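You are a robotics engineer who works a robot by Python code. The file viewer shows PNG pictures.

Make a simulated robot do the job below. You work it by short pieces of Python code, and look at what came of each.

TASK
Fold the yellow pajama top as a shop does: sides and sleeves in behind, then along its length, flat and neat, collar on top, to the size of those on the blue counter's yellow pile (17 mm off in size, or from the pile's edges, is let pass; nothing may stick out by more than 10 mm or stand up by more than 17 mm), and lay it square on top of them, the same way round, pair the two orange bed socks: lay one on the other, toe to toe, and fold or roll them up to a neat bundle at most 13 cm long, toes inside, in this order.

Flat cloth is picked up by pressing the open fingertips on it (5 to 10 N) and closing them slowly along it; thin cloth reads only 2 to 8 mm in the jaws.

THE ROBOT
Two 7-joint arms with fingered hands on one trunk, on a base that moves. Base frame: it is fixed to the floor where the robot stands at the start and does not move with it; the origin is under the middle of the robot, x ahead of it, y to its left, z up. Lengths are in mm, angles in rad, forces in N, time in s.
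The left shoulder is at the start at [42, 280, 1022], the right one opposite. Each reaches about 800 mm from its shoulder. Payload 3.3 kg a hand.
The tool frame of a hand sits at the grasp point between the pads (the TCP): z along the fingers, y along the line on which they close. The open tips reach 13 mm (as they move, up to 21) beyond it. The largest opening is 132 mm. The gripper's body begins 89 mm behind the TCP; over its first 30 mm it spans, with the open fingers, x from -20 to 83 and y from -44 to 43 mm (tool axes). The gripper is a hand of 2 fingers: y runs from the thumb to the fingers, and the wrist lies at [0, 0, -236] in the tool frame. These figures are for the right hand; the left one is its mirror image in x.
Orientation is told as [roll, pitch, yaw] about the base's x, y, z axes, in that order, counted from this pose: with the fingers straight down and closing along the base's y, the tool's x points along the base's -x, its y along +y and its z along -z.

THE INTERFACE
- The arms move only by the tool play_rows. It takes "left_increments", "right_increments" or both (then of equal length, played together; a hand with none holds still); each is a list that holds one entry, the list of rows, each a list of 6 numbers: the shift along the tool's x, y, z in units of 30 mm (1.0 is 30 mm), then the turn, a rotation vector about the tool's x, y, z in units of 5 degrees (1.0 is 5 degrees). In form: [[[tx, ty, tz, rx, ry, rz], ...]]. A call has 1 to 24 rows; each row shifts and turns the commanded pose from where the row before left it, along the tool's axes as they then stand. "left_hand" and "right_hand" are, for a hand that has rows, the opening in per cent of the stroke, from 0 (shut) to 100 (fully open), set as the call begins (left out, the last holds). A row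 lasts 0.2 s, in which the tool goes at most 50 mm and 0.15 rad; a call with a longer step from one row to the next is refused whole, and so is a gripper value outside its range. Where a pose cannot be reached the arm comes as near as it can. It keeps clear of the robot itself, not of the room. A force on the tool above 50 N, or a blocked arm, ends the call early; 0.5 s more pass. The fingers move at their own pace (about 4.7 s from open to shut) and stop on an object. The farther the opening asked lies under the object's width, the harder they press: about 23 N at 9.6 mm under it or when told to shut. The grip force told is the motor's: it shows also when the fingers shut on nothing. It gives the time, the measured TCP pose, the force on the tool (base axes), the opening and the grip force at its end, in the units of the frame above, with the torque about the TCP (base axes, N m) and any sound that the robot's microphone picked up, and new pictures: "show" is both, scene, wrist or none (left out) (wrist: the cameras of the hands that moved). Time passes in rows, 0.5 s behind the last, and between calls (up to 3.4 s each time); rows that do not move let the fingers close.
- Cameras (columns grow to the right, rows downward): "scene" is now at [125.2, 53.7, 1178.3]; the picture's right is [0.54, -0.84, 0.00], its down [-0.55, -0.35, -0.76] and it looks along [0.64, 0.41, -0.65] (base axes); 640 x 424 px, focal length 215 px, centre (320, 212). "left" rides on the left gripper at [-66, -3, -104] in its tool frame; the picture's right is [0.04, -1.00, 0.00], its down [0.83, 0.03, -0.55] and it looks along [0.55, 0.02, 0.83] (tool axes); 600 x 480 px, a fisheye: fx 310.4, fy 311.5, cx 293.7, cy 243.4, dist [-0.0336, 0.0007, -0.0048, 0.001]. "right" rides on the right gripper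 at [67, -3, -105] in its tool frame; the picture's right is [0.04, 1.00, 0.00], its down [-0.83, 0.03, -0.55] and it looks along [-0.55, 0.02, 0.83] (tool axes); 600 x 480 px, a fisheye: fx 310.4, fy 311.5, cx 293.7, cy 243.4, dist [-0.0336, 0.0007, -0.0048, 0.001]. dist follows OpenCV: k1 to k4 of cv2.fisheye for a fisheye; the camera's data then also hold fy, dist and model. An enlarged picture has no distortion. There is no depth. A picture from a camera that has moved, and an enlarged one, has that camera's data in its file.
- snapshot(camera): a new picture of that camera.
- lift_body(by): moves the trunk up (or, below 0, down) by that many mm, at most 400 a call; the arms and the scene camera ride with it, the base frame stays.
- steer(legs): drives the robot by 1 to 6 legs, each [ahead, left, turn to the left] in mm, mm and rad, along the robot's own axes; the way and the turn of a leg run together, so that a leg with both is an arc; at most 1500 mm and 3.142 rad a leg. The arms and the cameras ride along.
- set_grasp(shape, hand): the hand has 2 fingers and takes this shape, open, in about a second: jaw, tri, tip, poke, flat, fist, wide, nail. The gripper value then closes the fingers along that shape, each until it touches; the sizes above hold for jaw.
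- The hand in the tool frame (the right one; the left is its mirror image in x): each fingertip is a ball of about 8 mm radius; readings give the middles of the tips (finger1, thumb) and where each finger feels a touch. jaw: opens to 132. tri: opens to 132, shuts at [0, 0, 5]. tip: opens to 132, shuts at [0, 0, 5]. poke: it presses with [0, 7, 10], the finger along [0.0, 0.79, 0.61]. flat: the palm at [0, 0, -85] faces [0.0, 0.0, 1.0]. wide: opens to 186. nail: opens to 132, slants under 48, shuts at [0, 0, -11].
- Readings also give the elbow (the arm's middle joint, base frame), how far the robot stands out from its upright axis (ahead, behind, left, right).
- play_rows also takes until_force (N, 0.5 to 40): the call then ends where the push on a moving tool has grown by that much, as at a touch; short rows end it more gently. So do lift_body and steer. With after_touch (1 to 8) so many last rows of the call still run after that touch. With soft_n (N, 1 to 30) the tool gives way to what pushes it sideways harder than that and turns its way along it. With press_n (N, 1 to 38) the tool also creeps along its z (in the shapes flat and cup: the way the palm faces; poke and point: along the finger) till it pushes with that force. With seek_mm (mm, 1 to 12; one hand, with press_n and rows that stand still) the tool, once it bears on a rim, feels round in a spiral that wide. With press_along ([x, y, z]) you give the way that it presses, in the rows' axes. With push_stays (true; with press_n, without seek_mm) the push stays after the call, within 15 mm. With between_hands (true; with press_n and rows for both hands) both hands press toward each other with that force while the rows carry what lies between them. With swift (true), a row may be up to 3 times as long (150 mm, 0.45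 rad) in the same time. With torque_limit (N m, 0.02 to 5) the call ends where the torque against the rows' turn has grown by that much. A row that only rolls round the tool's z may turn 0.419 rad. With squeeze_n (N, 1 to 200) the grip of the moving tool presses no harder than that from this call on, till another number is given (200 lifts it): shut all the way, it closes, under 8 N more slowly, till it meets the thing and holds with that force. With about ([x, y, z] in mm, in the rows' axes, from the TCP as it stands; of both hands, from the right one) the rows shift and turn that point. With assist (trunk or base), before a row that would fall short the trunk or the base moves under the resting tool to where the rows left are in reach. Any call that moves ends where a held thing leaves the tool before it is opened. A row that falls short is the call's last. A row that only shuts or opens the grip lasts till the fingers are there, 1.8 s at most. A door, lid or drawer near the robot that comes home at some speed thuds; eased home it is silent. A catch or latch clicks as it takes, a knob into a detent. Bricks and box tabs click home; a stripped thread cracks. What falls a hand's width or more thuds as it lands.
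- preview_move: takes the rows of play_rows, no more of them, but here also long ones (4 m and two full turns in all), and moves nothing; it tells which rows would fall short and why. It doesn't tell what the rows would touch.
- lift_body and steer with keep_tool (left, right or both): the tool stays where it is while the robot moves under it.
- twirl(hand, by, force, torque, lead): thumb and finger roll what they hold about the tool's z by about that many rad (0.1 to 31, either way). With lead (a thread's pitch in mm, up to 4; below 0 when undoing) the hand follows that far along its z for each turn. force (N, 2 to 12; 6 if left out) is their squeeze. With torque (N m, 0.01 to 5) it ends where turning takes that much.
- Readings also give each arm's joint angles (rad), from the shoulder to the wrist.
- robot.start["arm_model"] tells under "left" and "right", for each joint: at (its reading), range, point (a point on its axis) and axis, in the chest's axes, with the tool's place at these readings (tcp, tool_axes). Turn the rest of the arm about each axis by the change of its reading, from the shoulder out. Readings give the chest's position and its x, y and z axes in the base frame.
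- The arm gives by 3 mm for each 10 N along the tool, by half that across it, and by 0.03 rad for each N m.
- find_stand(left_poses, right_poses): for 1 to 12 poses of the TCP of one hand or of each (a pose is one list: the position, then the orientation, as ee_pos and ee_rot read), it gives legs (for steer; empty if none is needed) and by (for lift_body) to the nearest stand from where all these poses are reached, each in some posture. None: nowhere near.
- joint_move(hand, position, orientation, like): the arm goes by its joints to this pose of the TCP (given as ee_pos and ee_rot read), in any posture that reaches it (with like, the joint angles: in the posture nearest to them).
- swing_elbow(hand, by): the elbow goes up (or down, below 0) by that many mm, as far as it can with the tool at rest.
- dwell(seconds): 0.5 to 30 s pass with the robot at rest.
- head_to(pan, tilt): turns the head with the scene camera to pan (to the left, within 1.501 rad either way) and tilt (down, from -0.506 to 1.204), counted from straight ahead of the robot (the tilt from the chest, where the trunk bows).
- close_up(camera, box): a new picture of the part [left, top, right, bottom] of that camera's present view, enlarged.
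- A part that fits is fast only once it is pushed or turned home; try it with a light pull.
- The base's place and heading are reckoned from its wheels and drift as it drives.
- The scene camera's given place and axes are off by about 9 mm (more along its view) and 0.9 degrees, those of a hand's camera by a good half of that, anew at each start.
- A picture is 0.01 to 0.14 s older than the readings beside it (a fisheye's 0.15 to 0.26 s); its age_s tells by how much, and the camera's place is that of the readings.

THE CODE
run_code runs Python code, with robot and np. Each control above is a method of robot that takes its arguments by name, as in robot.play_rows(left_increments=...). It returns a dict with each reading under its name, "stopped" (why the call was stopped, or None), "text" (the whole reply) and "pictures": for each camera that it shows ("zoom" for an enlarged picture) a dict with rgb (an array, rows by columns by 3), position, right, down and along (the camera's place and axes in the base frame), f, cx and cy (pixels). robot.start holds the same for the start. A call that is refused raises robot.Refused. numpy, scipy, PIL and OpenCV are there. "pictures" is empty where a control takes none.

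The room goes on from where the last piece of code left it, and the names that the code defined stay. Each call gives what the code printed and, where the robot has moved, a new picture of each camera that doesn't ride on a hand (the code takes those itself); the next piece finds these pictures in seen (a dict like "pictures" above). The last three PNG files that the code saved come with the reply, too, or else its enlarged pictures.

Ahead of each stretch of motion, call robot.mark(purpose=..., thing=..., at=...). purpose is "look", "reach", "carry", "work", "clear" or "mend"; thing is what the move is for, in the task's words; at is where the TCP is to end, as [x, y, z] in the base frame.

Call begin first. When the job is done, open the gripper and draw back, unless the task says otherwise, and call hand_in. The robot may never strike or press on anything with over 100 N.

Request:
begin()

```text
The code runs in /workdir/runs/start0.
time_s: 0.0
left_ee_pos: [303.5, 380.2, 964.6]
left_ee_rot: [0.0, 0.0, 0.002]
left_force: [0.0, 0.0, 0.0]
left_torque: [0.0, 0.0, 0.0]
left_opening: 132.0
left_finger_force: 0.0
left_shape: jaw
left_fingertips: [[0.1, 73.1, 5.1], [0.5, -75.1, 4.9]]
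left_joint angles: [-0.007, 2.457, 0.522, 2.021, -1.342, 0.902, -2.279]
left_elbow: [92.0, 453.0, 1252.0]
right_ee_pos: [283.4, 17.3, 1025.0]
right_ee_rot: [-0.002, 0.002, 0.0]
right_force: [0.0, 0.0, 0.0]
right_torque: [0.0, 0.0, 0.0]
right_opening: 132.0
right_finger_force: 0.0
right_shape: jaw
right_fingertips: [[-0.5, 73.4, 5.8], [0.0, -74.4, 5.0]]
right_joint angles: [2.857, -0.286, -1.859, 1.258, -1.339, 1.269, 1.525]
right_elbow: [152.0, -172.0, 1270.0]
trunk travel left (down, up): [-305.0, 456.0]
robot x, y, heading: [0.9, 2.2, 0.001]
stands out: [400.0, 280.0, 530.0, 340.0]
chest position: [24.6, 2.0, 1023.1]
chest axes: [[0.9943, -0.0002, -0.1065], [0.0, 1.0, -0.002], [0.1065, 0.002, 0.9943]]
head pan, tilt: [0.574, 0.707]
at 0 s; pictures: scene
```

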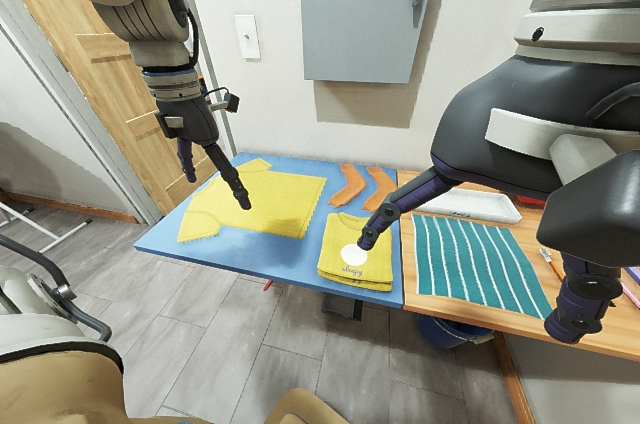

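```python
import numpy as np, cv2
from PIL import Image
print(robot.start.keys())
p=robot.start['pictures']['scene']
print({k:v for k,v in p.items() if k!='rgb'})
print(robot.start['arm_model'])
a=robot.close_up(camera='scene',box=[120,130,440,330])
print(a['text'])
l=robot.snapshot(camera='left'); r=robot.snapshot(camera='right')
print(l['text'], r['text'])
Image.fromarray(a['pictures']['zoom']['rgb']).save('z.png')
Image.fromarray(l['pictures']['left']['rgb']).save('l.png')
Image.fromarray(r['pictures']['right']['rgb']).save('r.png')
print({k:v for k,v in l['pictures']['left'].items() if k!='rgb'})
print({k:v for k,v in a['pictures']['zoom'].items() if k!='rgb'}, a['pictures']['zoom']['rgb'].shape)
```

```text
dict_keys(['stopped', 'text', 'time_s', 'left_ee_pos', 'left_ee_rot', 'left_force', 'left_torque', 'left_opening', 'left_finger_force', 'left_shape', 'left_fingertips', 'left_joint angles', 'left_elbow', 'right_ee_pos', 'right_ee_rot', 'right_force', 'right_torque', 'right_opening', 'right_finger_force', 'right_shape', 'right_fingertips', 'right_joint angles', 'right_elbow', 'trunk travel left (down, up)', 'robot x, y, heading', 'stands out', 'chest position', 'chest axes', 'head pan, tilt', 'pictures', 'arm_model'])
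{'position': array([ 125.2,   53.7, 1178.3]), 'right': array([ 5.436e-01, -8.394e-01,  1.000e-04]), 'down': array([-0.5474, -0.3546, -0.758 ]), 'along': array([ 0.6363,  0.4119, -0.6523]), 'f': 214.6, 'cx': 320.0, 'cy': 212.0, 'age_s': 0.054}
{'left': {'at': [-0.00698, 2.4569, 0.5215, 2.02074, -1.34163, 0.90321, -2.27888], 'range': [[-1.15192, 2.96706], [-0.40143, 2.56563], [-2.56563, 2.56563], [0.03491, 2.51327], [-1.46608, 1.46608], [-2.00713, 2.00713], [-3.00197, 3.00197]], 'point': [[17.0, 212.1, 1.1], [17.0, 278.2, 1.3], [17.3, 333.3, 69.0], [42.5, 451.0, 236.0], [207.9, 339.1, 248.2], [254.6, 375.4, 209.4], [260.6, 375.7, 154.7]], 'axis': [[0.0002, -1.0, -0.002], [1.0, 0.0002, -0.0042], [-0.0032, -0.6309, -0.7759], [0.4958, 0.6728, -0.5491], [-0.3805, -0.4, -0.8338], [-0.6477, 0.7588, -0.0685], [-0.1098, -0.004, 0.9939]], 'slides': [False, False, False, False, False, False, False], 'tcp': [280.5, 376.4, -25.5], 'tool_axes': [[-0.994, -0.0012, -0.1098], [-0.0016, 1.0, 0.0039], [0.1098, 0.004, -0.9939]]}, 'right': {'at': [2.85728, -0.28641, -1.85912, 1.25768, -1.33779, 1.26903, 1.52559], 'range': [[-1.15192, 2.96706], [-0.40143, 2.56563], [-2.56563, 2.56563], [0.03491, 2.51327], [-1.46608, 1.46608], [-2.00713, 2.00713], [-3.00197, 3.00197]], 'point': [[17.1, -216.2, 0.3], [17.1, -282.2, 0.2], [40.4, -257.7, 80.7], [100.3, -174.4, 259.1], [159.3, 15.6, 279.6], [228.7, 12.6, 265.9], [234.6, 12.8, 211.2]], 'axis': [[0.0002, -1.0, -0.002], [0.9606, 0.0007, -0.2778], [0.2664, 0.2808, 0.9221], [-0.9433, 0.2723, 0.1897], [0.1925, -0.0164, 0.9812], [0.0452, 0.9989, 0.0079], [0.1074, 0.003, -0.9942]], 'slides': [False, False, False, False, False, False, False], 'tcp': [254.1, 13.3, 30.9], 'tool_axes': [[-0.9942, 0.0006, -0.1074], [0.0003, 1.0, 0.003], [0.1074, 0.003, -0.9942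]]}}
2.00 times; it has an f, cx and cy of its own
taken taken
{'position': array([ 369.4,  378.1, 1068.5]), 'right': array([-4.010e-02, -9.992e-01, -1.000e-04]), 'down': array([-0.8331,  0.0333,  0.5522]), 'along': array([-0.5517,  0.0222, -0.8337]), 'f': 310.4, 'cx': 293.7, 'cy': 243.4, 'fy': 311.5, 'dist': array([-0.0336,  0.0007, -0.0048,  0.001 ]), 'model': 'fisheye', 'age_s': 0.235}
{'position': array([ 125.2,   53.7, 1178.3]), 'right': array([ 5.436e-01, -8.394e-01,  1.000e-04]), 'down': array([-0.5474, -0.3546, -0.758 ]), 'along': array([ 0.6363,  0.4119, -0.6523]), 'f': 429.1, 'cx': 400.0, 'cy': 176.0, 'age_s': 0.054} (424, 640, 3)
at 0 s; pictures: z.png, l.png, r.png
```

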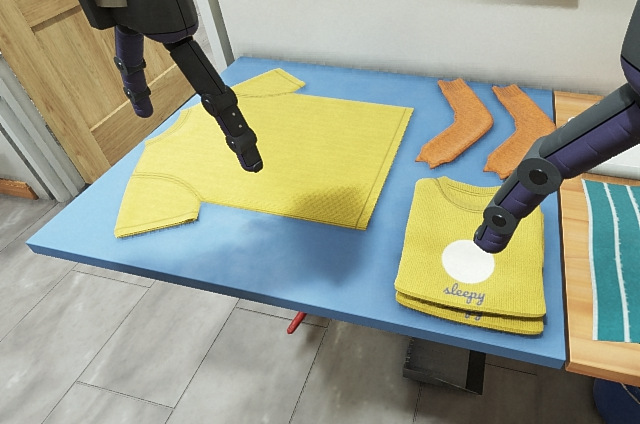

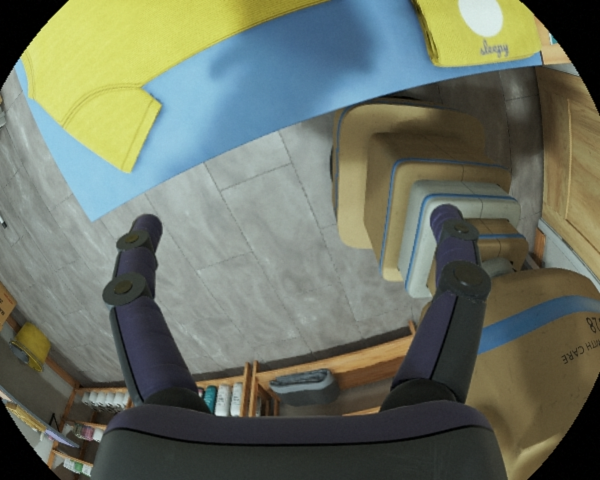

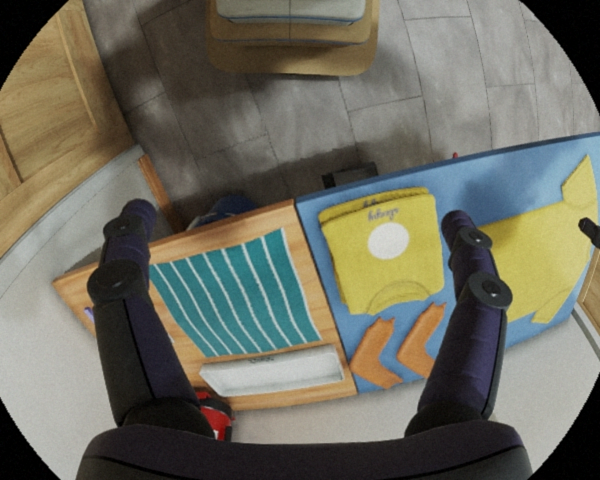

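```python
def ray(p,u,v):
    if p.get('model')=='fisheye':
        K=np.array([[p['f'],0,p['cx']],[0,p['fy'],p['cy']],[0,0,1]])
        xd=(u-p['cx'])/p['f']; yd=(v-p['cy'])/p['fy']; td=np.hypot(xd,yd)
        k=p['dist']; t=td
        for i in range(20):
            t=td/(1+k[0]*t**2+k[1]*t**4+k[2]*t**6+k[3]*t**8)
        s=np.sin(t)/max(td,1e-9)
        d=xd*s*np.array(p['right'])+yd*s*np.array(p['down'])+np.cos(t)*np.array(p['along'])
    else:
        d=(u-p['cx'])/p['f']*np.array(p['right'])+(v-p['cy'])/p.get('fy',p['f'])*np.array(p['down'])+np.array(p['along'])
    return np.array(p['position'],float), d/np.linalg.norm(d)
def onz(p,u,v,z):
    o,d=ray(p,u,v); return o+d*(z-o[2])/d[2]
def proj(p,P):
    P=np.asarray(P,float); q=P-np.array(p['position'])
    x=q@np.array(p['right']); y=q@np.array(p['down']); z=q@np.array(p['along'])
    if p.get('model')=='fisheye':
        r=np.hypot(x,y); t=np.arctan2(r,z); k=p['dist']
        td=t*(1+k[0]*t**2+k[1]*t**4+k[2]*t**6+k[3]*t**8)
        s=td/np.maximum(r,1e-9)
        return np.stack([p['cx']+p['f']*x*s,p['cy']+p['fy']*y*s],-1)
    z=np.where(z>1,z,1e-3)
    return np.stack([p['cx']+p['f']*x/z,p['cy']+p.get('fy',p['f'])*y/z],-1)
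def tri(*obs):
    A=np.zeros((3,3));b=np.zeros(3);R=[]
    for p,u,v in obs:
        o,d=ray(p,u,v);M=np.eye(3)-np.outer(d,d);A+=M;b+=M@o;R.append((o,M))
    X=np.linalg.solve(A,b)
    return X,[float(np.linalg.norm(M@(X-o))) for o,M in R]
def save(p,name,s=1):
    im=Image.fromarray(p['rgb'] if isinstance(p,dict) else p)
    if s!=1: im=im.resize((int(im.width*s),int(im.height*s)),Image.LANCZOS)
    im.save(name)
S0=robot.start['pictures']['scene'];L0=l['pictures']['left'];R0=r['pictures']['right'];Z0=a['pictures']['zoom']
print('corner near-left',tri((Z0,26.5,244),(L0,92,220)))
print('corner near-right',tri((Z0,566,361),(R0,295,202),(L0,541,62)))
print('far-right',tri((Z0,553,90),(R0,356,390)))
print('sleeve tip',tri((Z0,115,237),(L0,131,172),(R0,588,155)))
print('sleeve corner',tri((Z0,197,219),(L0,161,105),(R0,562,188)))
print('moon',tri((Z0,468,262),(L0,481,17),(R0,388.5,240.5)))
z1=robot.close_up(camera='scene',box=[300,150,420,310])['pictures']['zoom'];save(z1,'z1.png',1.5)
z2=robot.close_up(camera='right',box=[290,170,470,400])['pictures']['zoom'];save(z2,'z2.png',1.5)
z3=robot.close_up(camera='scene',box=[165,145,335,255])['pictures']['zoom'];save(z3,'z3.png',1.5)
```

```text
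corner near-left (array([175.5527361 , 722.61529676, 695.1889337 ]), [6.792811296109155, 6.792811296109208])
corner near-right (array([422.96711947,  23.129578  , 704.6575791 ]), [2.394539459811916, 1.92165484274663, 1.7035672278946106])
far-right (array([949.10439158, 212.70031722, 730.75509692]), [8.321296540051856, 8.32129654005164])
sleeve tip (array([250.50341841, 604.95656705, 719.41051044]), [6.860370528598646, 10.059960872444048, 5.262655258533178])
sleeve corner (array([334.15639547, 537.89091396, 723.0078178 ]), [5.8431678642538305, 6.061323645923153, 4.292469710844903])
moon (array([451.96957889, 166.28006923, 750.72668375]), [2.084314429868272, 4.016199480642085, 4.530918300397587])
at 0 s; pictures: z1.png, z2.png, z3.png
```

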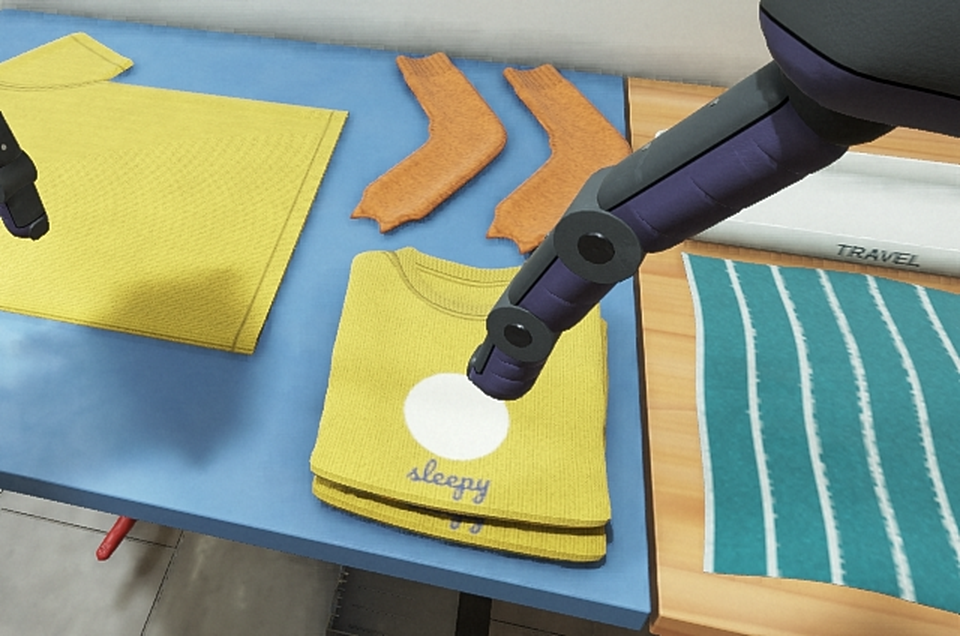

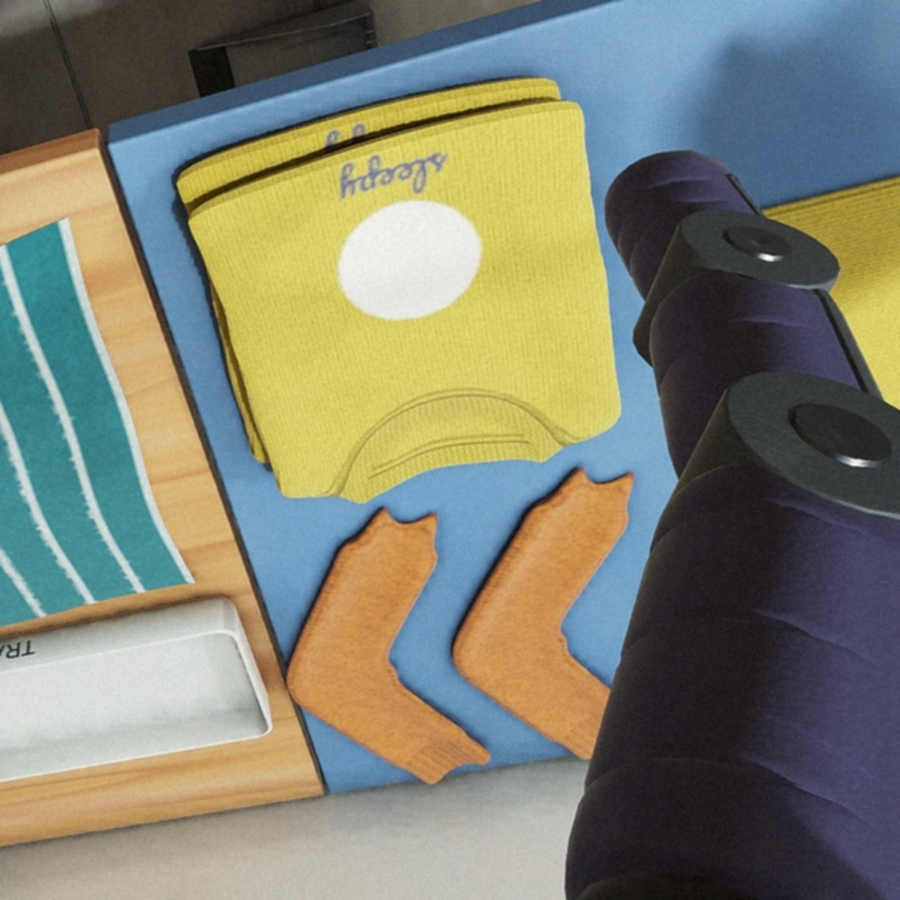

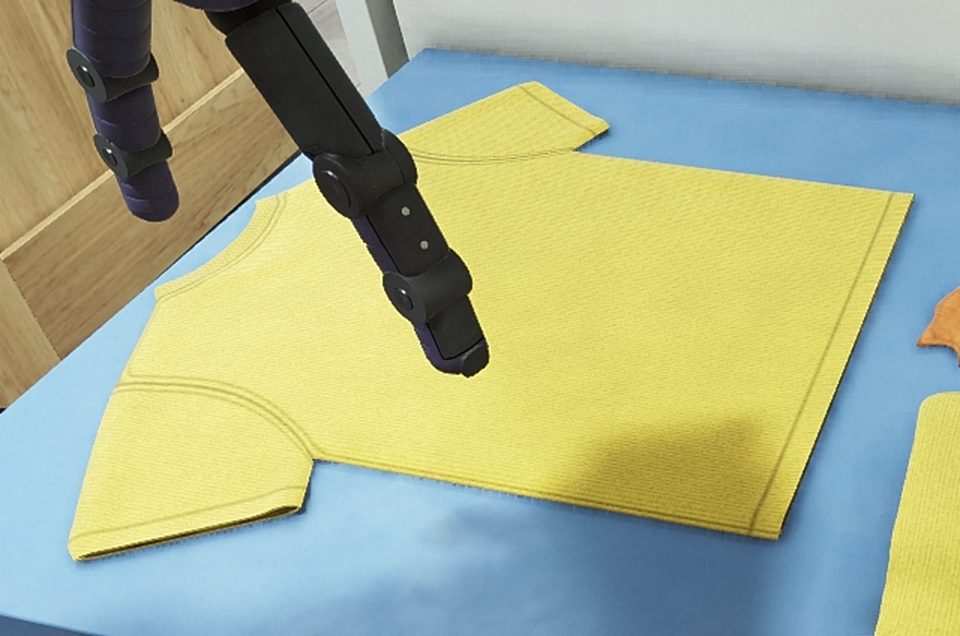

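```python
def ortho(p,z,o,ex,ey,xr,yr,s=1.0,grid=50):
    # image: up = +ex, left = +ey
    xs=np.arange(xr[1],xr[0],-1/s); ys=np.arange(yr[1],yr[0],-1/s)
    X,Y=np.meshgrid(xs,ys,indexing='ij')
    P=np.zeros(X.shape+(3,));P[...,0]=o[0]+X*ex[0]+Y*ey[0];P[...,1]=o[1]+X*ex[1]+Y*ey[1];P[...,2]=z
    uv=proj(p,P).astype(np.float32)
    im=cv2.remap(np.ascontiguousarray(p['rgb']),uv[...,0],uv[...,1],cv2.INTER_CUBIC)
    if grid:
        ov=im.copy()
        for x in range(int(np.ceil(xr[0]/grid))*grid,int(xr[1])+1,grid):
            r=int(round((xr[1]-x)*s));cv2.line(ov,(0,r),(im.shape[1],r),(255,0,0),1)
        for y in range(int(np.ceil(yr[0]/grid))*grid,int(yr[1])+1,grid):
            c=int(round((yr[1]-y)*s));cv2.line(ov,(c,0),(c,im.shape[0]),(255,0,0),1)
        im=cv2.addWeighted(ov,0.3,im,0.7,0)
        for x in range(int(np.ceil(xr[0]/grid))*grid,int(xr[1])+1,grid):
            r=int(round((xr[1]-x)*s));cv2.putText(im,str(x),(2,r-2),0,0.4,(0,0,0),1)
        for y in range(int(np.ceil(yr[0]/grid))*grid,int(yr[1])+1,grid):
            c=int(round((yr[1]-y)*s));cv2.putText(im,str(y),(c+2,12),0,0.4,(0,0,0),1)
    return im
save(ortho(Z0,718,(0,0),(1,0),(0,1),(100,1050),(-100,1000),1),'o1.png')
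save(ortho(R0,718,(0,0),(1,0),(0,1),(100,1050),(-100,1000),1),'o2.png')
save(ortho(L0,718,(0,0),(1,0),(0,1),(100,1050),(-100,1000),1),'o3.png')
```

```text
at 0 s; pictures: o1.png, o2.png, o3.png
```

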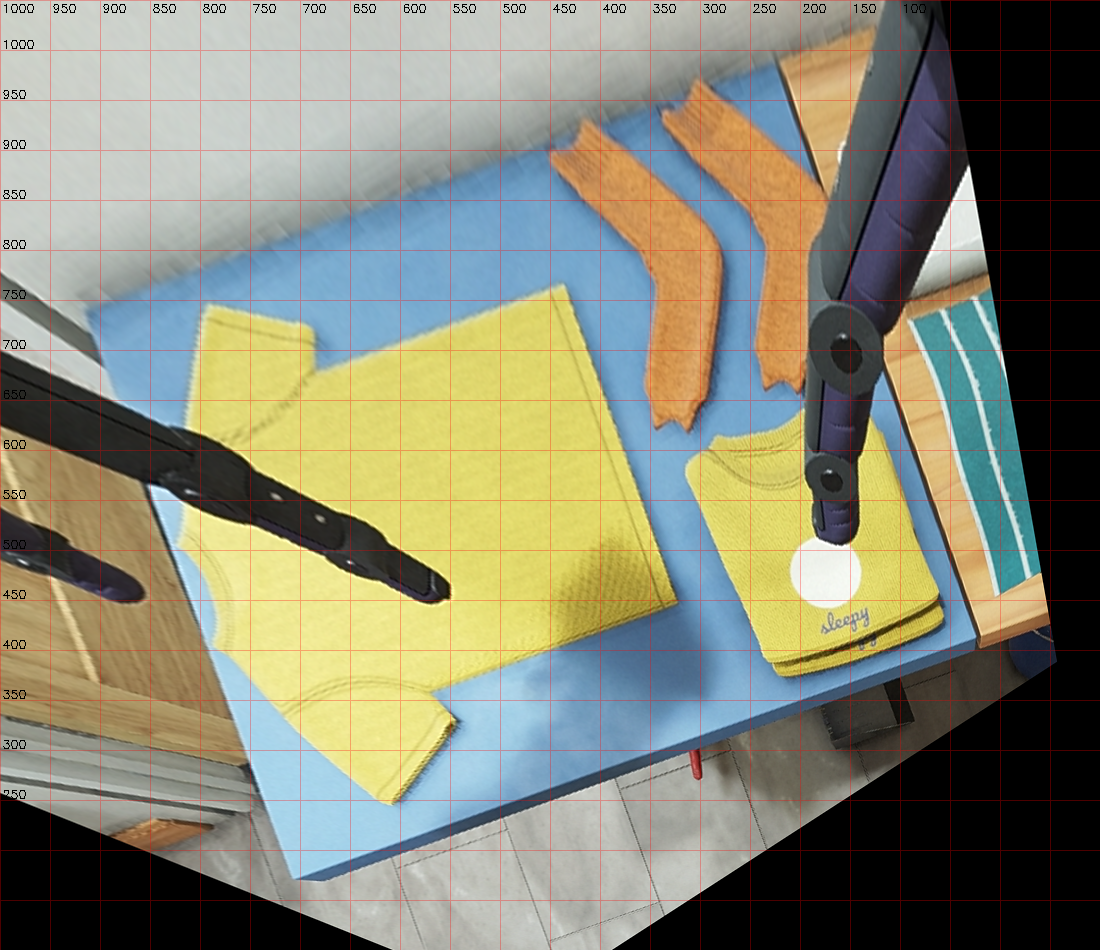

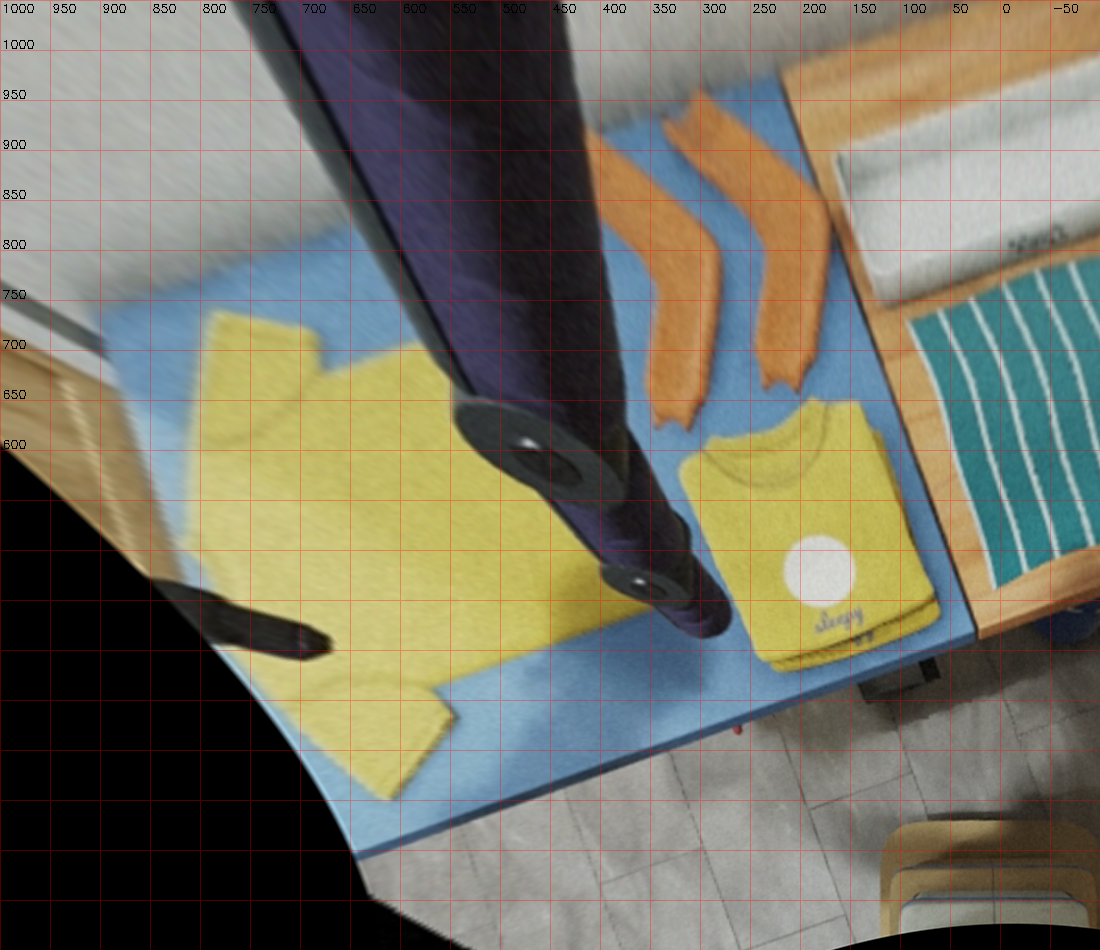

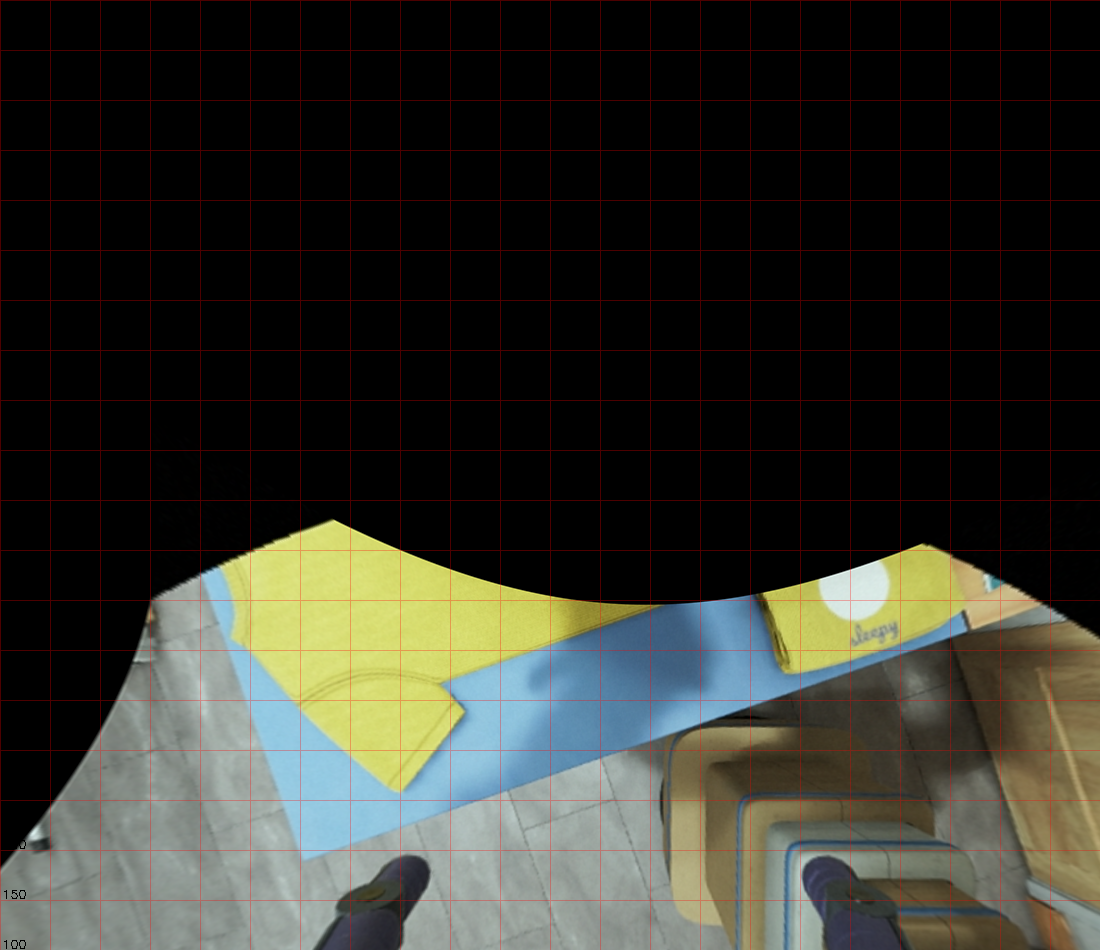

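```python
from scipy.spatial.transform import Rotation as Rot
TH=0.337;TO=np.array([415.,28.]);EX=np.array([np.cos(TH),np.sin(TH)]);EY=np.array([-np.sin(TH),np.cos(TH)])
def T2B(X,Y,z): 
    q=TO+X*EX+Y*EY; return np.array([q[0],q[1],z])
def B2T(P): 
    q=np.array(P[:2])-TO; return np.array([q@EX,q@EY,P[2]])
save(ortho(Z0,716,TO,EX,EY,(-50,650),(-50,780),1.4),'o1.png')
R00=np.array([[-1,0,0],[0,1,0],[0,0,-1.]])
def rpy2R(r): return Rot.from_euler('xyz',r).as_matrix()@R00
def R2rpy(R): return Rot.from_matrix(R@R00.T).as_euler('xyz')
def pose(X,Y,z,yaw=0,pitch=0,roll=0):
    R=Rot.from_euler('z',TH).as_matrix()@Rot.from_euler('y',pitch).as_matrix()@Rot.from_euler('x',roll).as_matrix()@Rot.from_euler('z',yaw).as_matrix()@R00
    return list(map(float,T2B(X,Y,z)))+list(map(float,R2rpy(R)))
for pit in (0,-0.4):
  for lp,rp in [([pose(50,600,730,0,0),pose(340,600,740,0,0)],[pose(130,290,730),pose(250,290,740)]),
              ([pose(520,600,730,0,pit),pose(220,600,740,0,pit)],[pose(430,290,730,0,pit),pose(310,290,740,0,pit)])]:
    r_=robot.find_stand(left_poses=lp,right_poses=rp); print(r_['text'])
# cabinet
for uv in [(304,79),(408,83),(316,122),(413,127)]:
    o,d=ray(S0,*uv)
    for X in (450,500,550,610):
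        t=(X-B2T(o)[0])/(d[:2]@EX); print(uv,B2T(o+t*d).round(),end=' ')
    print()
print(B2T([0,0,0]))
```

```text
legs: [[75.0, 375.0, 0.0], [0.0, 0.0, 0.262]]
by: -200.0
legs: None
by: None
legs: [[75.0, 375.0, 0.0], [0.0, 0.0, 0.262]]
by: -200.0
legs: [[150.0, 375.0, 0.0], [0.0, 0.0, 0.262]]
by: 0.0
(304, 79) [ 450.  343. 1061.] (304, 79) [ 500.  358. 1053.] (304, 79) [ 550.  374. 1045.] (304, 79) [ 610.  392. 1035.] 
(408, 83) [ 450.   45. 1063.] (408, 83) [ 500.   40. 1054.] (408, 83) [ 550.   34. 1046.] (408, 83) [ 610.   28. 1037.] 
(316, 122) [450. 307. 939.] (316, 122) [500. 320. 922.] (316, 122) [550. 333. 905.] (316, 122) [610. 349. 885.] 
(413, 127) [450.   1. 947.] (413, 127) [500.  -8. 931.] (413, 127) [550. -16. 915.] (413, 127) [610. -26. 896.] 
[-400.9150217   110.79776793    0.        ]
at 0 s; pictures: scene, o1.png
```

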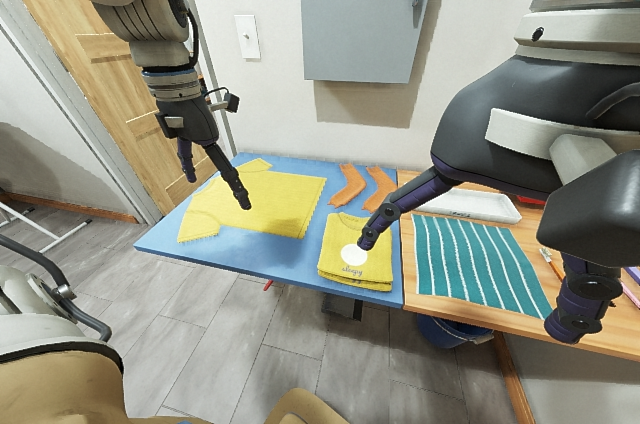

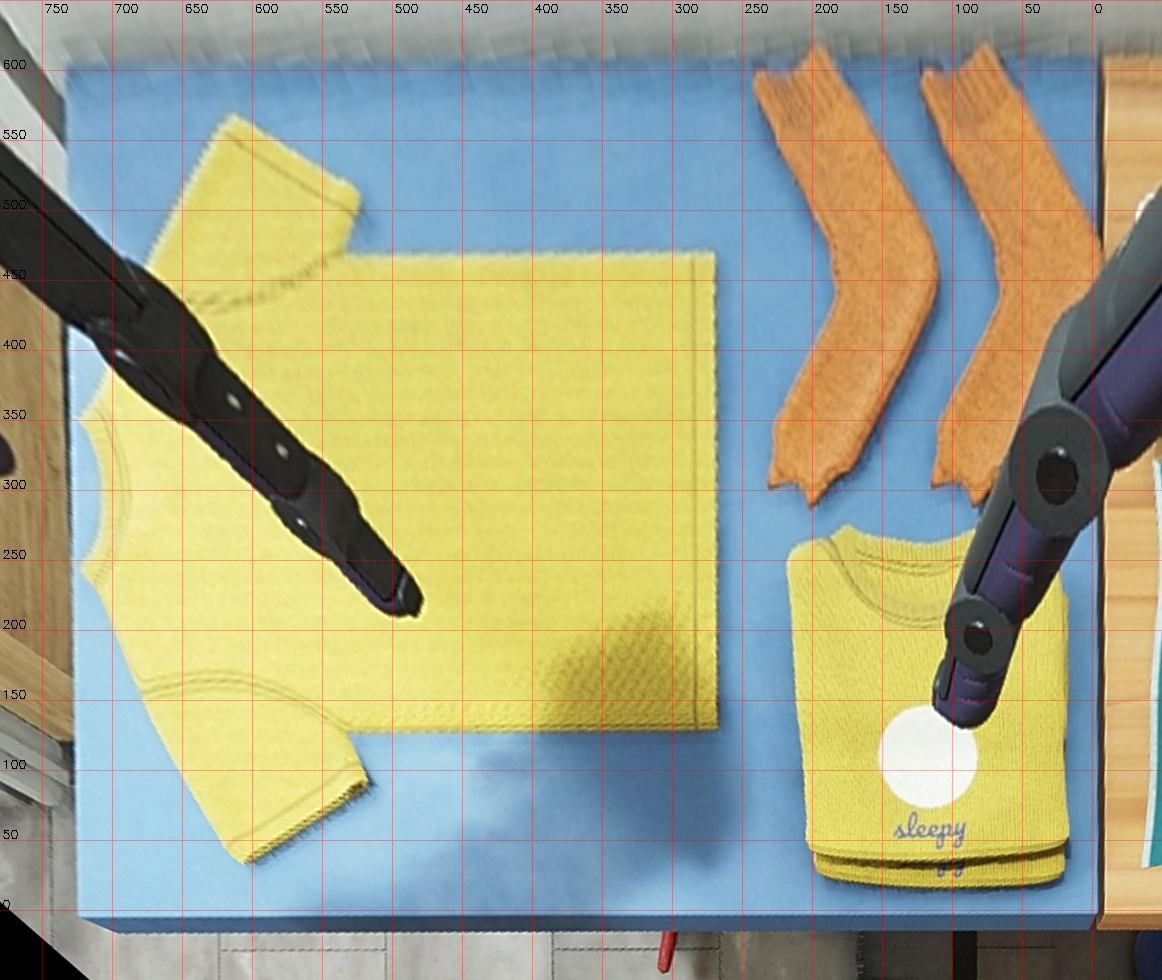

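```python
z1=robot.close_up(camera='left',box=[320,80,600,360])['pictures']['zoom'];save(z1,'z1.png',1.5)
z2=robot.close_up(camera='right',box=[190,0,490,220])['pictures']['zoom'];save(z2,'z2.png',1.5)
z3=robot.close_up(camera='scene',box=[220,260,520,424])['pictures']['zoom'];save(z3,'z3.png',1.5)
for z in (z1,z2,z3): print(z['rgb'].shape,{k:v for k,v in z.items() if k!='rgb'})
print('red',tri((S0,265,290),(R0,455,153)))
```

```text
(600, 600, 3) {'position': array([ 369.4,  378.1, 1068.5]), 'right': array([-4.010e-02, -9.992e-01, -1.000e-04]), 'down': array([-0.8331,  0.0333,  0.5522]), 'along': array([-0.5517,  0.0222, -0.8337]), 'f': 210.2, 'cx': 148.9, 'cy': 450.8, 'age_s': 0.235}
(600, 600, 3) {'position': array([ 217.1,   15.2, 1131. ]), 'right': array([-0.0398,  0.9992, -0.001 ]), 'down': array([0.8335, 0.0338, 0.5515]), 'along': array([ 0.5511,  0.0212, -0.8342]), 'f': 384.4, 'cx': 180.1, 'cy': 573.7, 'age_s': 0.162}
(424, 640, 3) {'position': array([ 125.2,   53.7, 1178.3]), 'right': array([ 5.436e-01, -8.394e-01,  1.000e-04]), 'down': array([-0.5474, -0.3546, -0.758 ]), 'along': array([ 0.6363,  0.4119, -0.6523]), 'f': 457.7, 'cx': 213.3, 'cy': -28.3, 'age_s': 0.054}
red (array([460.90382463, 615.10619403, 130.3131883 ]), [1.3103665854935318, 1.3103665854934132])
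at 0 s; pictures: z1.png, z2.png, z3.png
```

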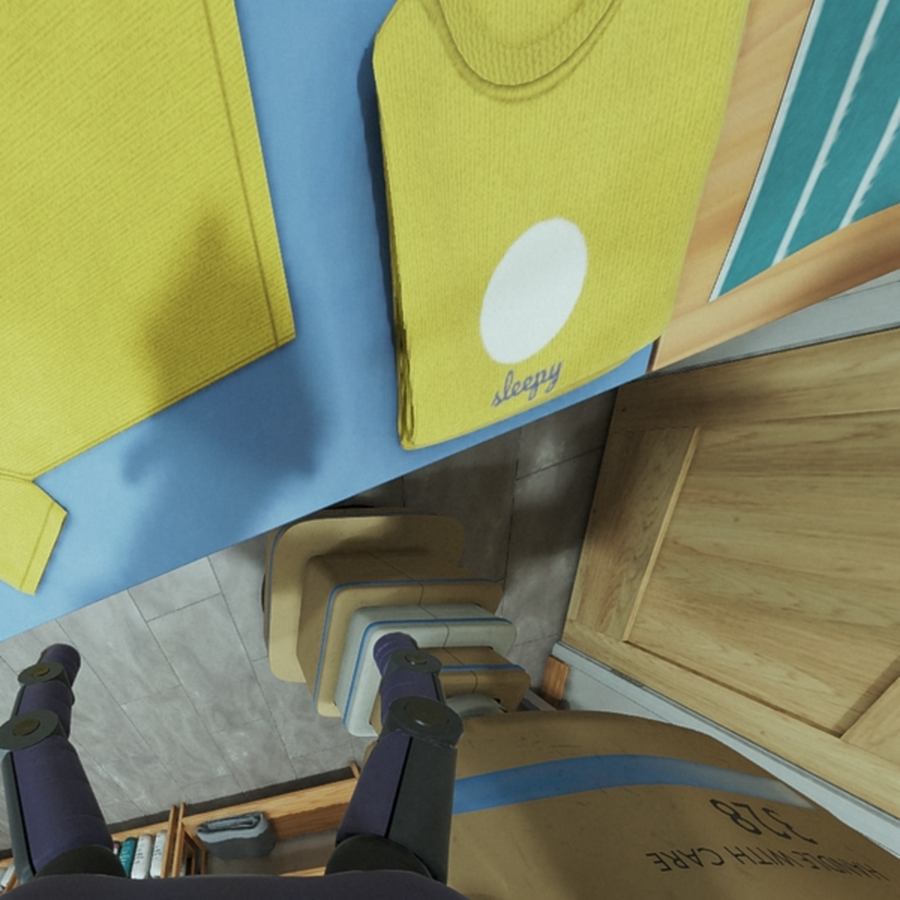

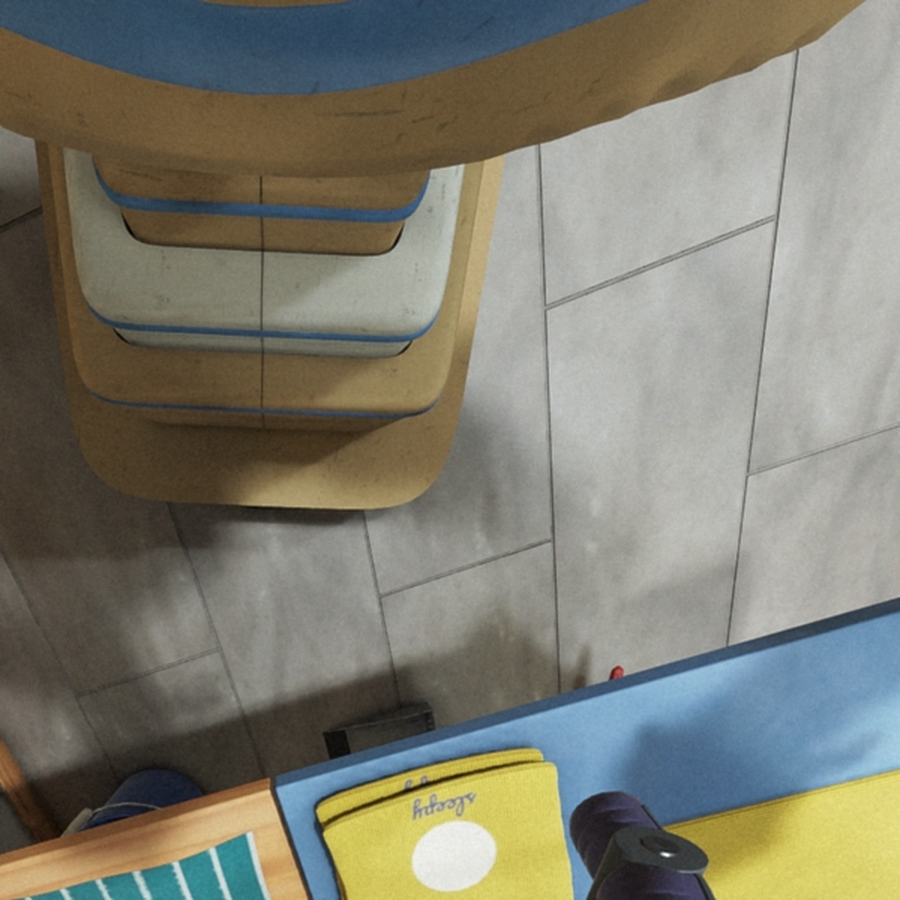

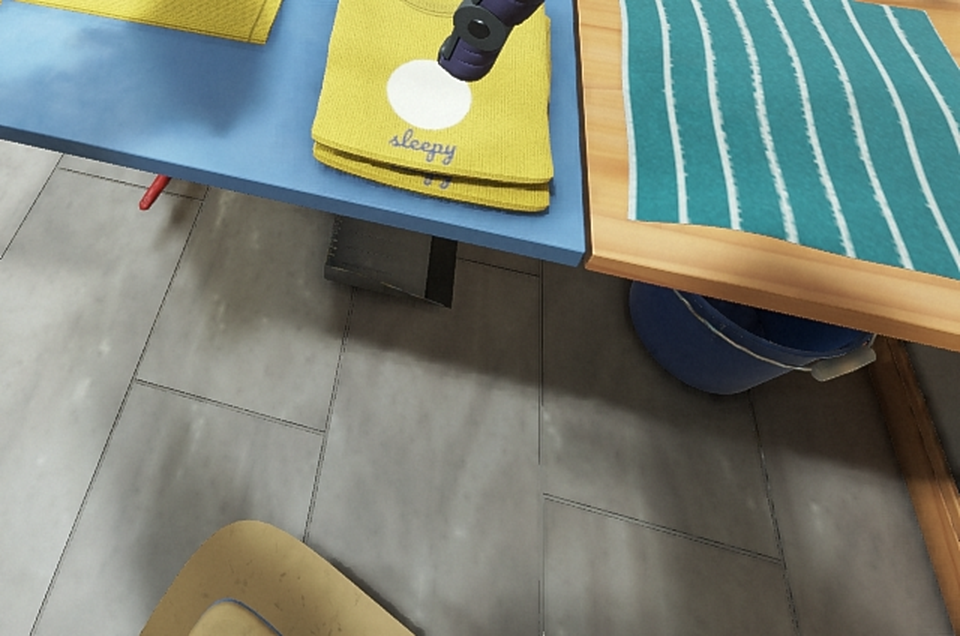

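```python
k=1.5
def tt(*o): 
    X,e=tri(*[(p,u/k,v/k) for p,u,v in o]); return X.round(),B2T(X).round(),np.round(e,1)
print('col2 front mid',tt((z1,421,624),(z2,262,335)))
print('col1 front mid',tt((z1,420,581),(z2,262,412)))
print('col3 front mid',tt((z1,466,666),(z2,261,209)))
print('base front',tt((z1,385,512),(z2,262,504)))
print('chest', onz(z2,262/k,176/k,950))
print('red',tt((z3,146,206),(z2,617,671)))
print('pan L',tt((z3,325,278),(z2,432,703)))
print('pan R',tt((z3,452,306),(z2,323,732)))
for z in (0,20):
    print([B2T(onz(z3,u/k,v/k,z)).round() for u,v in [(146,206),(165,178),(325,278),(452,306),(720,392)]])
```

```text
col2 front mid (array([113.,   8., 511.]), array([-292.,   81.,  511.]), array([8.4, 8.4]))
col1 front mid (array([168.,   4., 455.]), array([-241.,   59.,  455.]), array([2.4, 2.4]))
col3 front mid (array([ 88.,   3., 641.]), array([-317.,   85.,  641.]), array([2.3, 2.3]))
base front (array([255.,   1., 227.]), array([-160.,   27.,  227.]), array([10.9, 10.9]))
chest [163.86941801  11.18218241 950.        ]
red (array([465., 615., 132.]), array([241., 537., 132.]), array([1.1, 1.1]))
pan L (array([531., 309., 127.]), array([202., 227., 127.]), array([5.4, 5.4]))
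pan R (array([602., 127., 112.]), array([209.,  31., 112.]), array([0.6, 0.6]))
[array([304., 589.,   0.]), array([366., 578.,   0.]), array([253., 237.,   0.]), array([258.,  22.,   0.]), array([ 227., -385.,    0.])]
[array([295., 581.,  20.]), array([356., 571.,  20.]), array([245., 235.,  20.]), array([249.,  23.,  20.]), array([ 219., -376.,   20.])]
at 0 s; pictures: none, as the robot has not moved
```

```python
from scipy.optimize import least_squares
AM=robot.start['arm_model']
def fk(h,q,full=False):
    m=AM[h];R=np.eye(3);t=np.zeros(3);pts=[]
    for i in range(7):
        ax=np.array(m['axis'][i]);ax=ax/np.linalg.norm(ax);p=np.array(m['point'][i])
        pts.append(R@p+t)
        Ri=Rot.from_rotvec(ax*(q[i]-m['at'][i])).as_matrix()
        t=R@(p-Ri@p)+t;R=R@Ri
    P=R@np.array(m['tcp'])+t;A=R@np.array(m['tool_axes']).T
    return (P,A,pts) if full else (P,A)
def ik(h,P,A,q0,w=0.5):
    lo,hi=np.array(AM[h]['range']).T
    def f(q):
        p,a=fk(h,q)
        return np.r_[p-P,300*Rot.from_matrix(a@A.T).as_rotvec(),w*(q-q0)]
    s=least_squares(f,np.clip(q0,lo+.03,hi-.03),bounds=(lo+.02,hi-.02))
    return s.x,np.linalg.norm(s.fun[:6])
def Rt(yaw=0,pitch=0,roll=0): # in table axes
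    return Rot.from_euler('y',pitch).as_matrix()@Rot.from_euler('x',roll).as_matrix()@Rot.from_euler('z',yaw).as_matrix()@R00
def test(h,st,X,Y,z,yaw,pitch=0,roll=0,cz=1023,bow=0.1067,cx=24):
    C=Rot.from_euler('y',bow).as_matrix();c=np.array([st[0]+cx,st[1],cz])
    P=C.T@(np.array([X,Y,z])-c);A=C.T@Rt(yaw,pitch,roll)
    best=None
    for q0 in ([1.0,1.2,-1.0,1.3,-.5,.8,0],[2.0,1.0,-1.5,1.2,-1,.8,0.],[.8,.5,0,1.3,0,-.5,0],AM[h]['at']):
        q,e=ik(h,P,A,np.array(q0))
        if best is None or e<best[1]-0.5:best=(q,e)
    return best[0].round(2),round(best[1],1)
for st in [(-190,460),(-160,460)]:
  print(st)
  for h,X,Y,pit in [('left',70,580,0),('left',340,580,0),('left',340,580,0.4),('left',530,580,0),('left',530,580,-0.3),('left',530,580,-0.5),('left',250,580,-0.5),('right',150,300,0),('right',270,300,0.4),('right',450,300,0),('right',450,300,-0.3)]:
    print(h,X,Y,pit,*test(h,st,X,Y,728,np.pi/2,pit))
```

```text
(-190, 460)
left 70 580 0 [ 1.8   0.19 -1.65  2.3  -1.45  0.06  0.53] 0.0
left 340 580 0 [ 1.93 -0.21 -2.53  0.79 -0.89  0.85 -0.38] 0.0
left 340 580 0.4 [ 1.45 -0.31 -0.09  0.2   0.47 -1.89  2.98] 40.6
left 530 580 0 [ 1.75 -0.19 -2.55  0.37 -0.78  0.8  -0.54] 125.9
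left 530 580 -0.3 [ 1.45 -0.24 -0.14  0.2   0.   -1.15 -2.87] 57.5
left 530 580 -0.5 [ 1.41 -0.25 -0.23  0.2   0.   -0.99 -2.81] 26.3
left 250 580 -0.5 [ 1.79  0.2  -1.79  1.97 -1.45 -0.46  0.21] 0.0
right 150 300 0 [ 1.81  0.36 -1.7   2.02 -1.45  0.08  0.09] 0.0
right 270 300 0.4 [ 1.47 -0.33 -0.28  0.05  0.94 -1.99  2.51] 4.0
right 450 300 0 [ 1.79 -0.17 -2.55  0.44 -0.93  0.86 -0.64] 63.8
right 450 300 -0.3 [ 1.74 -0.22 -2.55  0.37 -0.86  0.69 -0.6 ] 6.5
(-160, 460)
left 70 580 0 [ 1.8   0.14 -1.63  2.41 -1.45  0.05  0.7 ] 0.0
left 340 580 0 [ 1.9  -0.07 -2.13  0.94 -1.22  0.52 -0.53] 0.0
left 340 580 0.4 [ 1.44 -0.33 -0.11  0.2   0.49 -1.93  2.98] 18.2
left 530 580 0 [ 1.77 -0.21 -2.55  0.39 -0.83  0.82 -0.55] 104.5
left 530 580 -0.3 [ 1.45 -0.25 -0.14  0.2   0.   -1.2  -2.85] 33.8
left 530 580 -0.5 [ 1.41 -0.26 -0.24  0.2  -0.01 -1.04 -2.78] 2.1
left 250 580 -0.5 [ 1.85  0.15 -1.86  2.1  -1.45 -0.45  0.4 ] 0.0
right 150 300 0 [ 1.82  0.36 -1.68  2.17 -1.45  0.07  0.23] 0.0
right 270 300 0.4 [ 1.89 -0.18 -2.55  0.79 -1.24  1.16 -0.72] 1.8
right 450 300 0 [ 1.8  -0.18 -2.55  0.47 -0.97  0.88 -0.65] 43.0
right 450 300 -0.3 [ 1.84 -0.07 -2.27  0.72 -0.98  0.39 -0.61] 0.0
at 0 s; pictures: none, as the robot has not moved
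```

```python
print('rack',B2T(onz(S0,88,224,0)).round(),B2T(onz(S0,10,262,0)).round())
ST=dict(robot.start)
def upd(r):
    for k_,v in r.items():
        if k_ not in('pictures','text'): ST[k_]=v
    return r
def drive(X,Y,hd=0.0,**kw):
    x,y,h=ST['robot x, y, heading'];t=T2B(X,Y,0)[:2]-np.array([x,y]);dth=TH+hd-h
    a=-(h+dth/2);v=np.array([[np.cos(a),-np.sin(a)],[np.sin(a),np.cos(a)]])@t
    if abs(dth)>1e-4:v*=(dth/2)/np.sin(dth/2)
    return upd(robot.steer(legs=[[float(v[0]),float(v[1]),float(dth)]],**kw))
robot.mark(purpose='reach',thing='yellow pajama top',at=[float(v) for v in T2B(150,300,800)])
r=drive(-215,450)
print(r['text'])
r=upd(robot.head_to(pan=0.0,tilt=0.9))
print(B2T(ST['robot x, y, heading']))
```

```text
rack [ 493. 2190.    0.] [  89. 2318.    0.]
time_s: 2.8
left_ee_pos: [223.1, 837.5, 964.4]
left_ee_rot: [-0.002, 0.002, 0.34]
left_force: [-0.3, 0.5, 0.1]
left_torque: [-0.08, -0.04, 0.0]
left_opening: 132.0
left_finger_force: 0.0
left_shape: jaw
left_fingertips: [[0.1, 73.1, 5.1], [0.5, -75.1, 4.9]]
left_joint angles: [-0.009, 2.457, 0.52, 2.018, -1.342, 0.904, -2.281]
left_elbow: [0.0, 836.0, 1252.0]
right_ee_pos: [324.7, 488.4, 1024.8]
right_ee_rot: [-0.004, 0.004, 0.339]
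right_force: [0.0, -0.1, -0.1]
right_torque: [0.02, -0.01, 0.0]
right_opening: 132.0
right_finger_force: 0.0
right_shape: jaw
right_fingertips: [[-0.5, 73.4, 5.8], [0.0, -74.4, 5.0]]
right_joint angles: [2.859, -0.29, -1.866, 1.255, -1.337, 1.274, 1.522]
right_elbow: [263.0, 266.0, 1270.0]
trunk travel left (down, up): [-305.0, 456.0]
robot x, y, heading: [61.4, 377.3, 0.34]
stands out: [400.0, 280.0, 530.0, 340.0]
chest position: [85.5, 387.9, 1023.1]
chest axes: [[0.9379, 0.3301, -0.1066], [-0.3322, 0.9432, -0.0024], [0.0998, 0.0377, 0.9943]]
head pan, tilt: [0.574, 0.707]
[-2.18277838e+02  4.46383866e+02  3.40000000e-01]
at 4 s; pictures: scene
```

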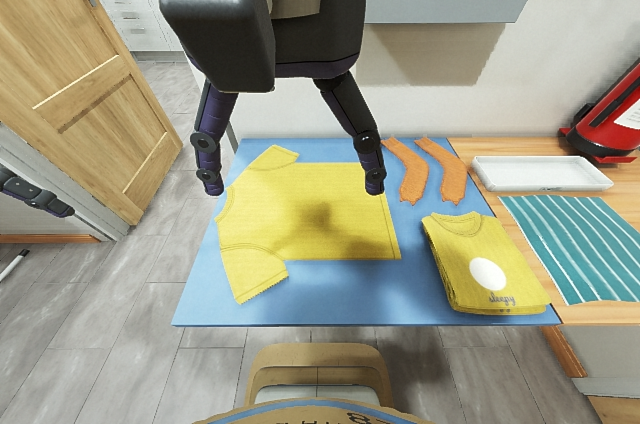

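```python
def cu(cam,box): return robot.close_up(camera=cam,box=box)['pictures']['zoom']
S1=seen['scene']
A1=cu('scene',[190,125,430,315]);P1=cu('scene',[405,195,570,325])
R1=robot.snapshot(camera='right')['pictures']['right'];L1=robot.snapshot(camera='left')['pictures']['left']
print(B2T(S1['position']),B2T(R1['position']),B2T(L1['position']))
save(ortho(A1,716,TO,EX,EY,(-30,630),(230,770),1.6),'o1.png')
save(P1,'p.png',1.5)
save(ortho(R1,716,TO,EX,EY,(-30,630),(-30,770),1.3),'o2.png')
```

```text
[ -87.3451428   448.40361955 1161.1       ] [8.72146860e-01 4.61574793e+02 1.13100000e+03] [ 152.68243297  824.70326461 1068.6       ]
at 4 s; pictures: o1.png, p.png, o2.png
```

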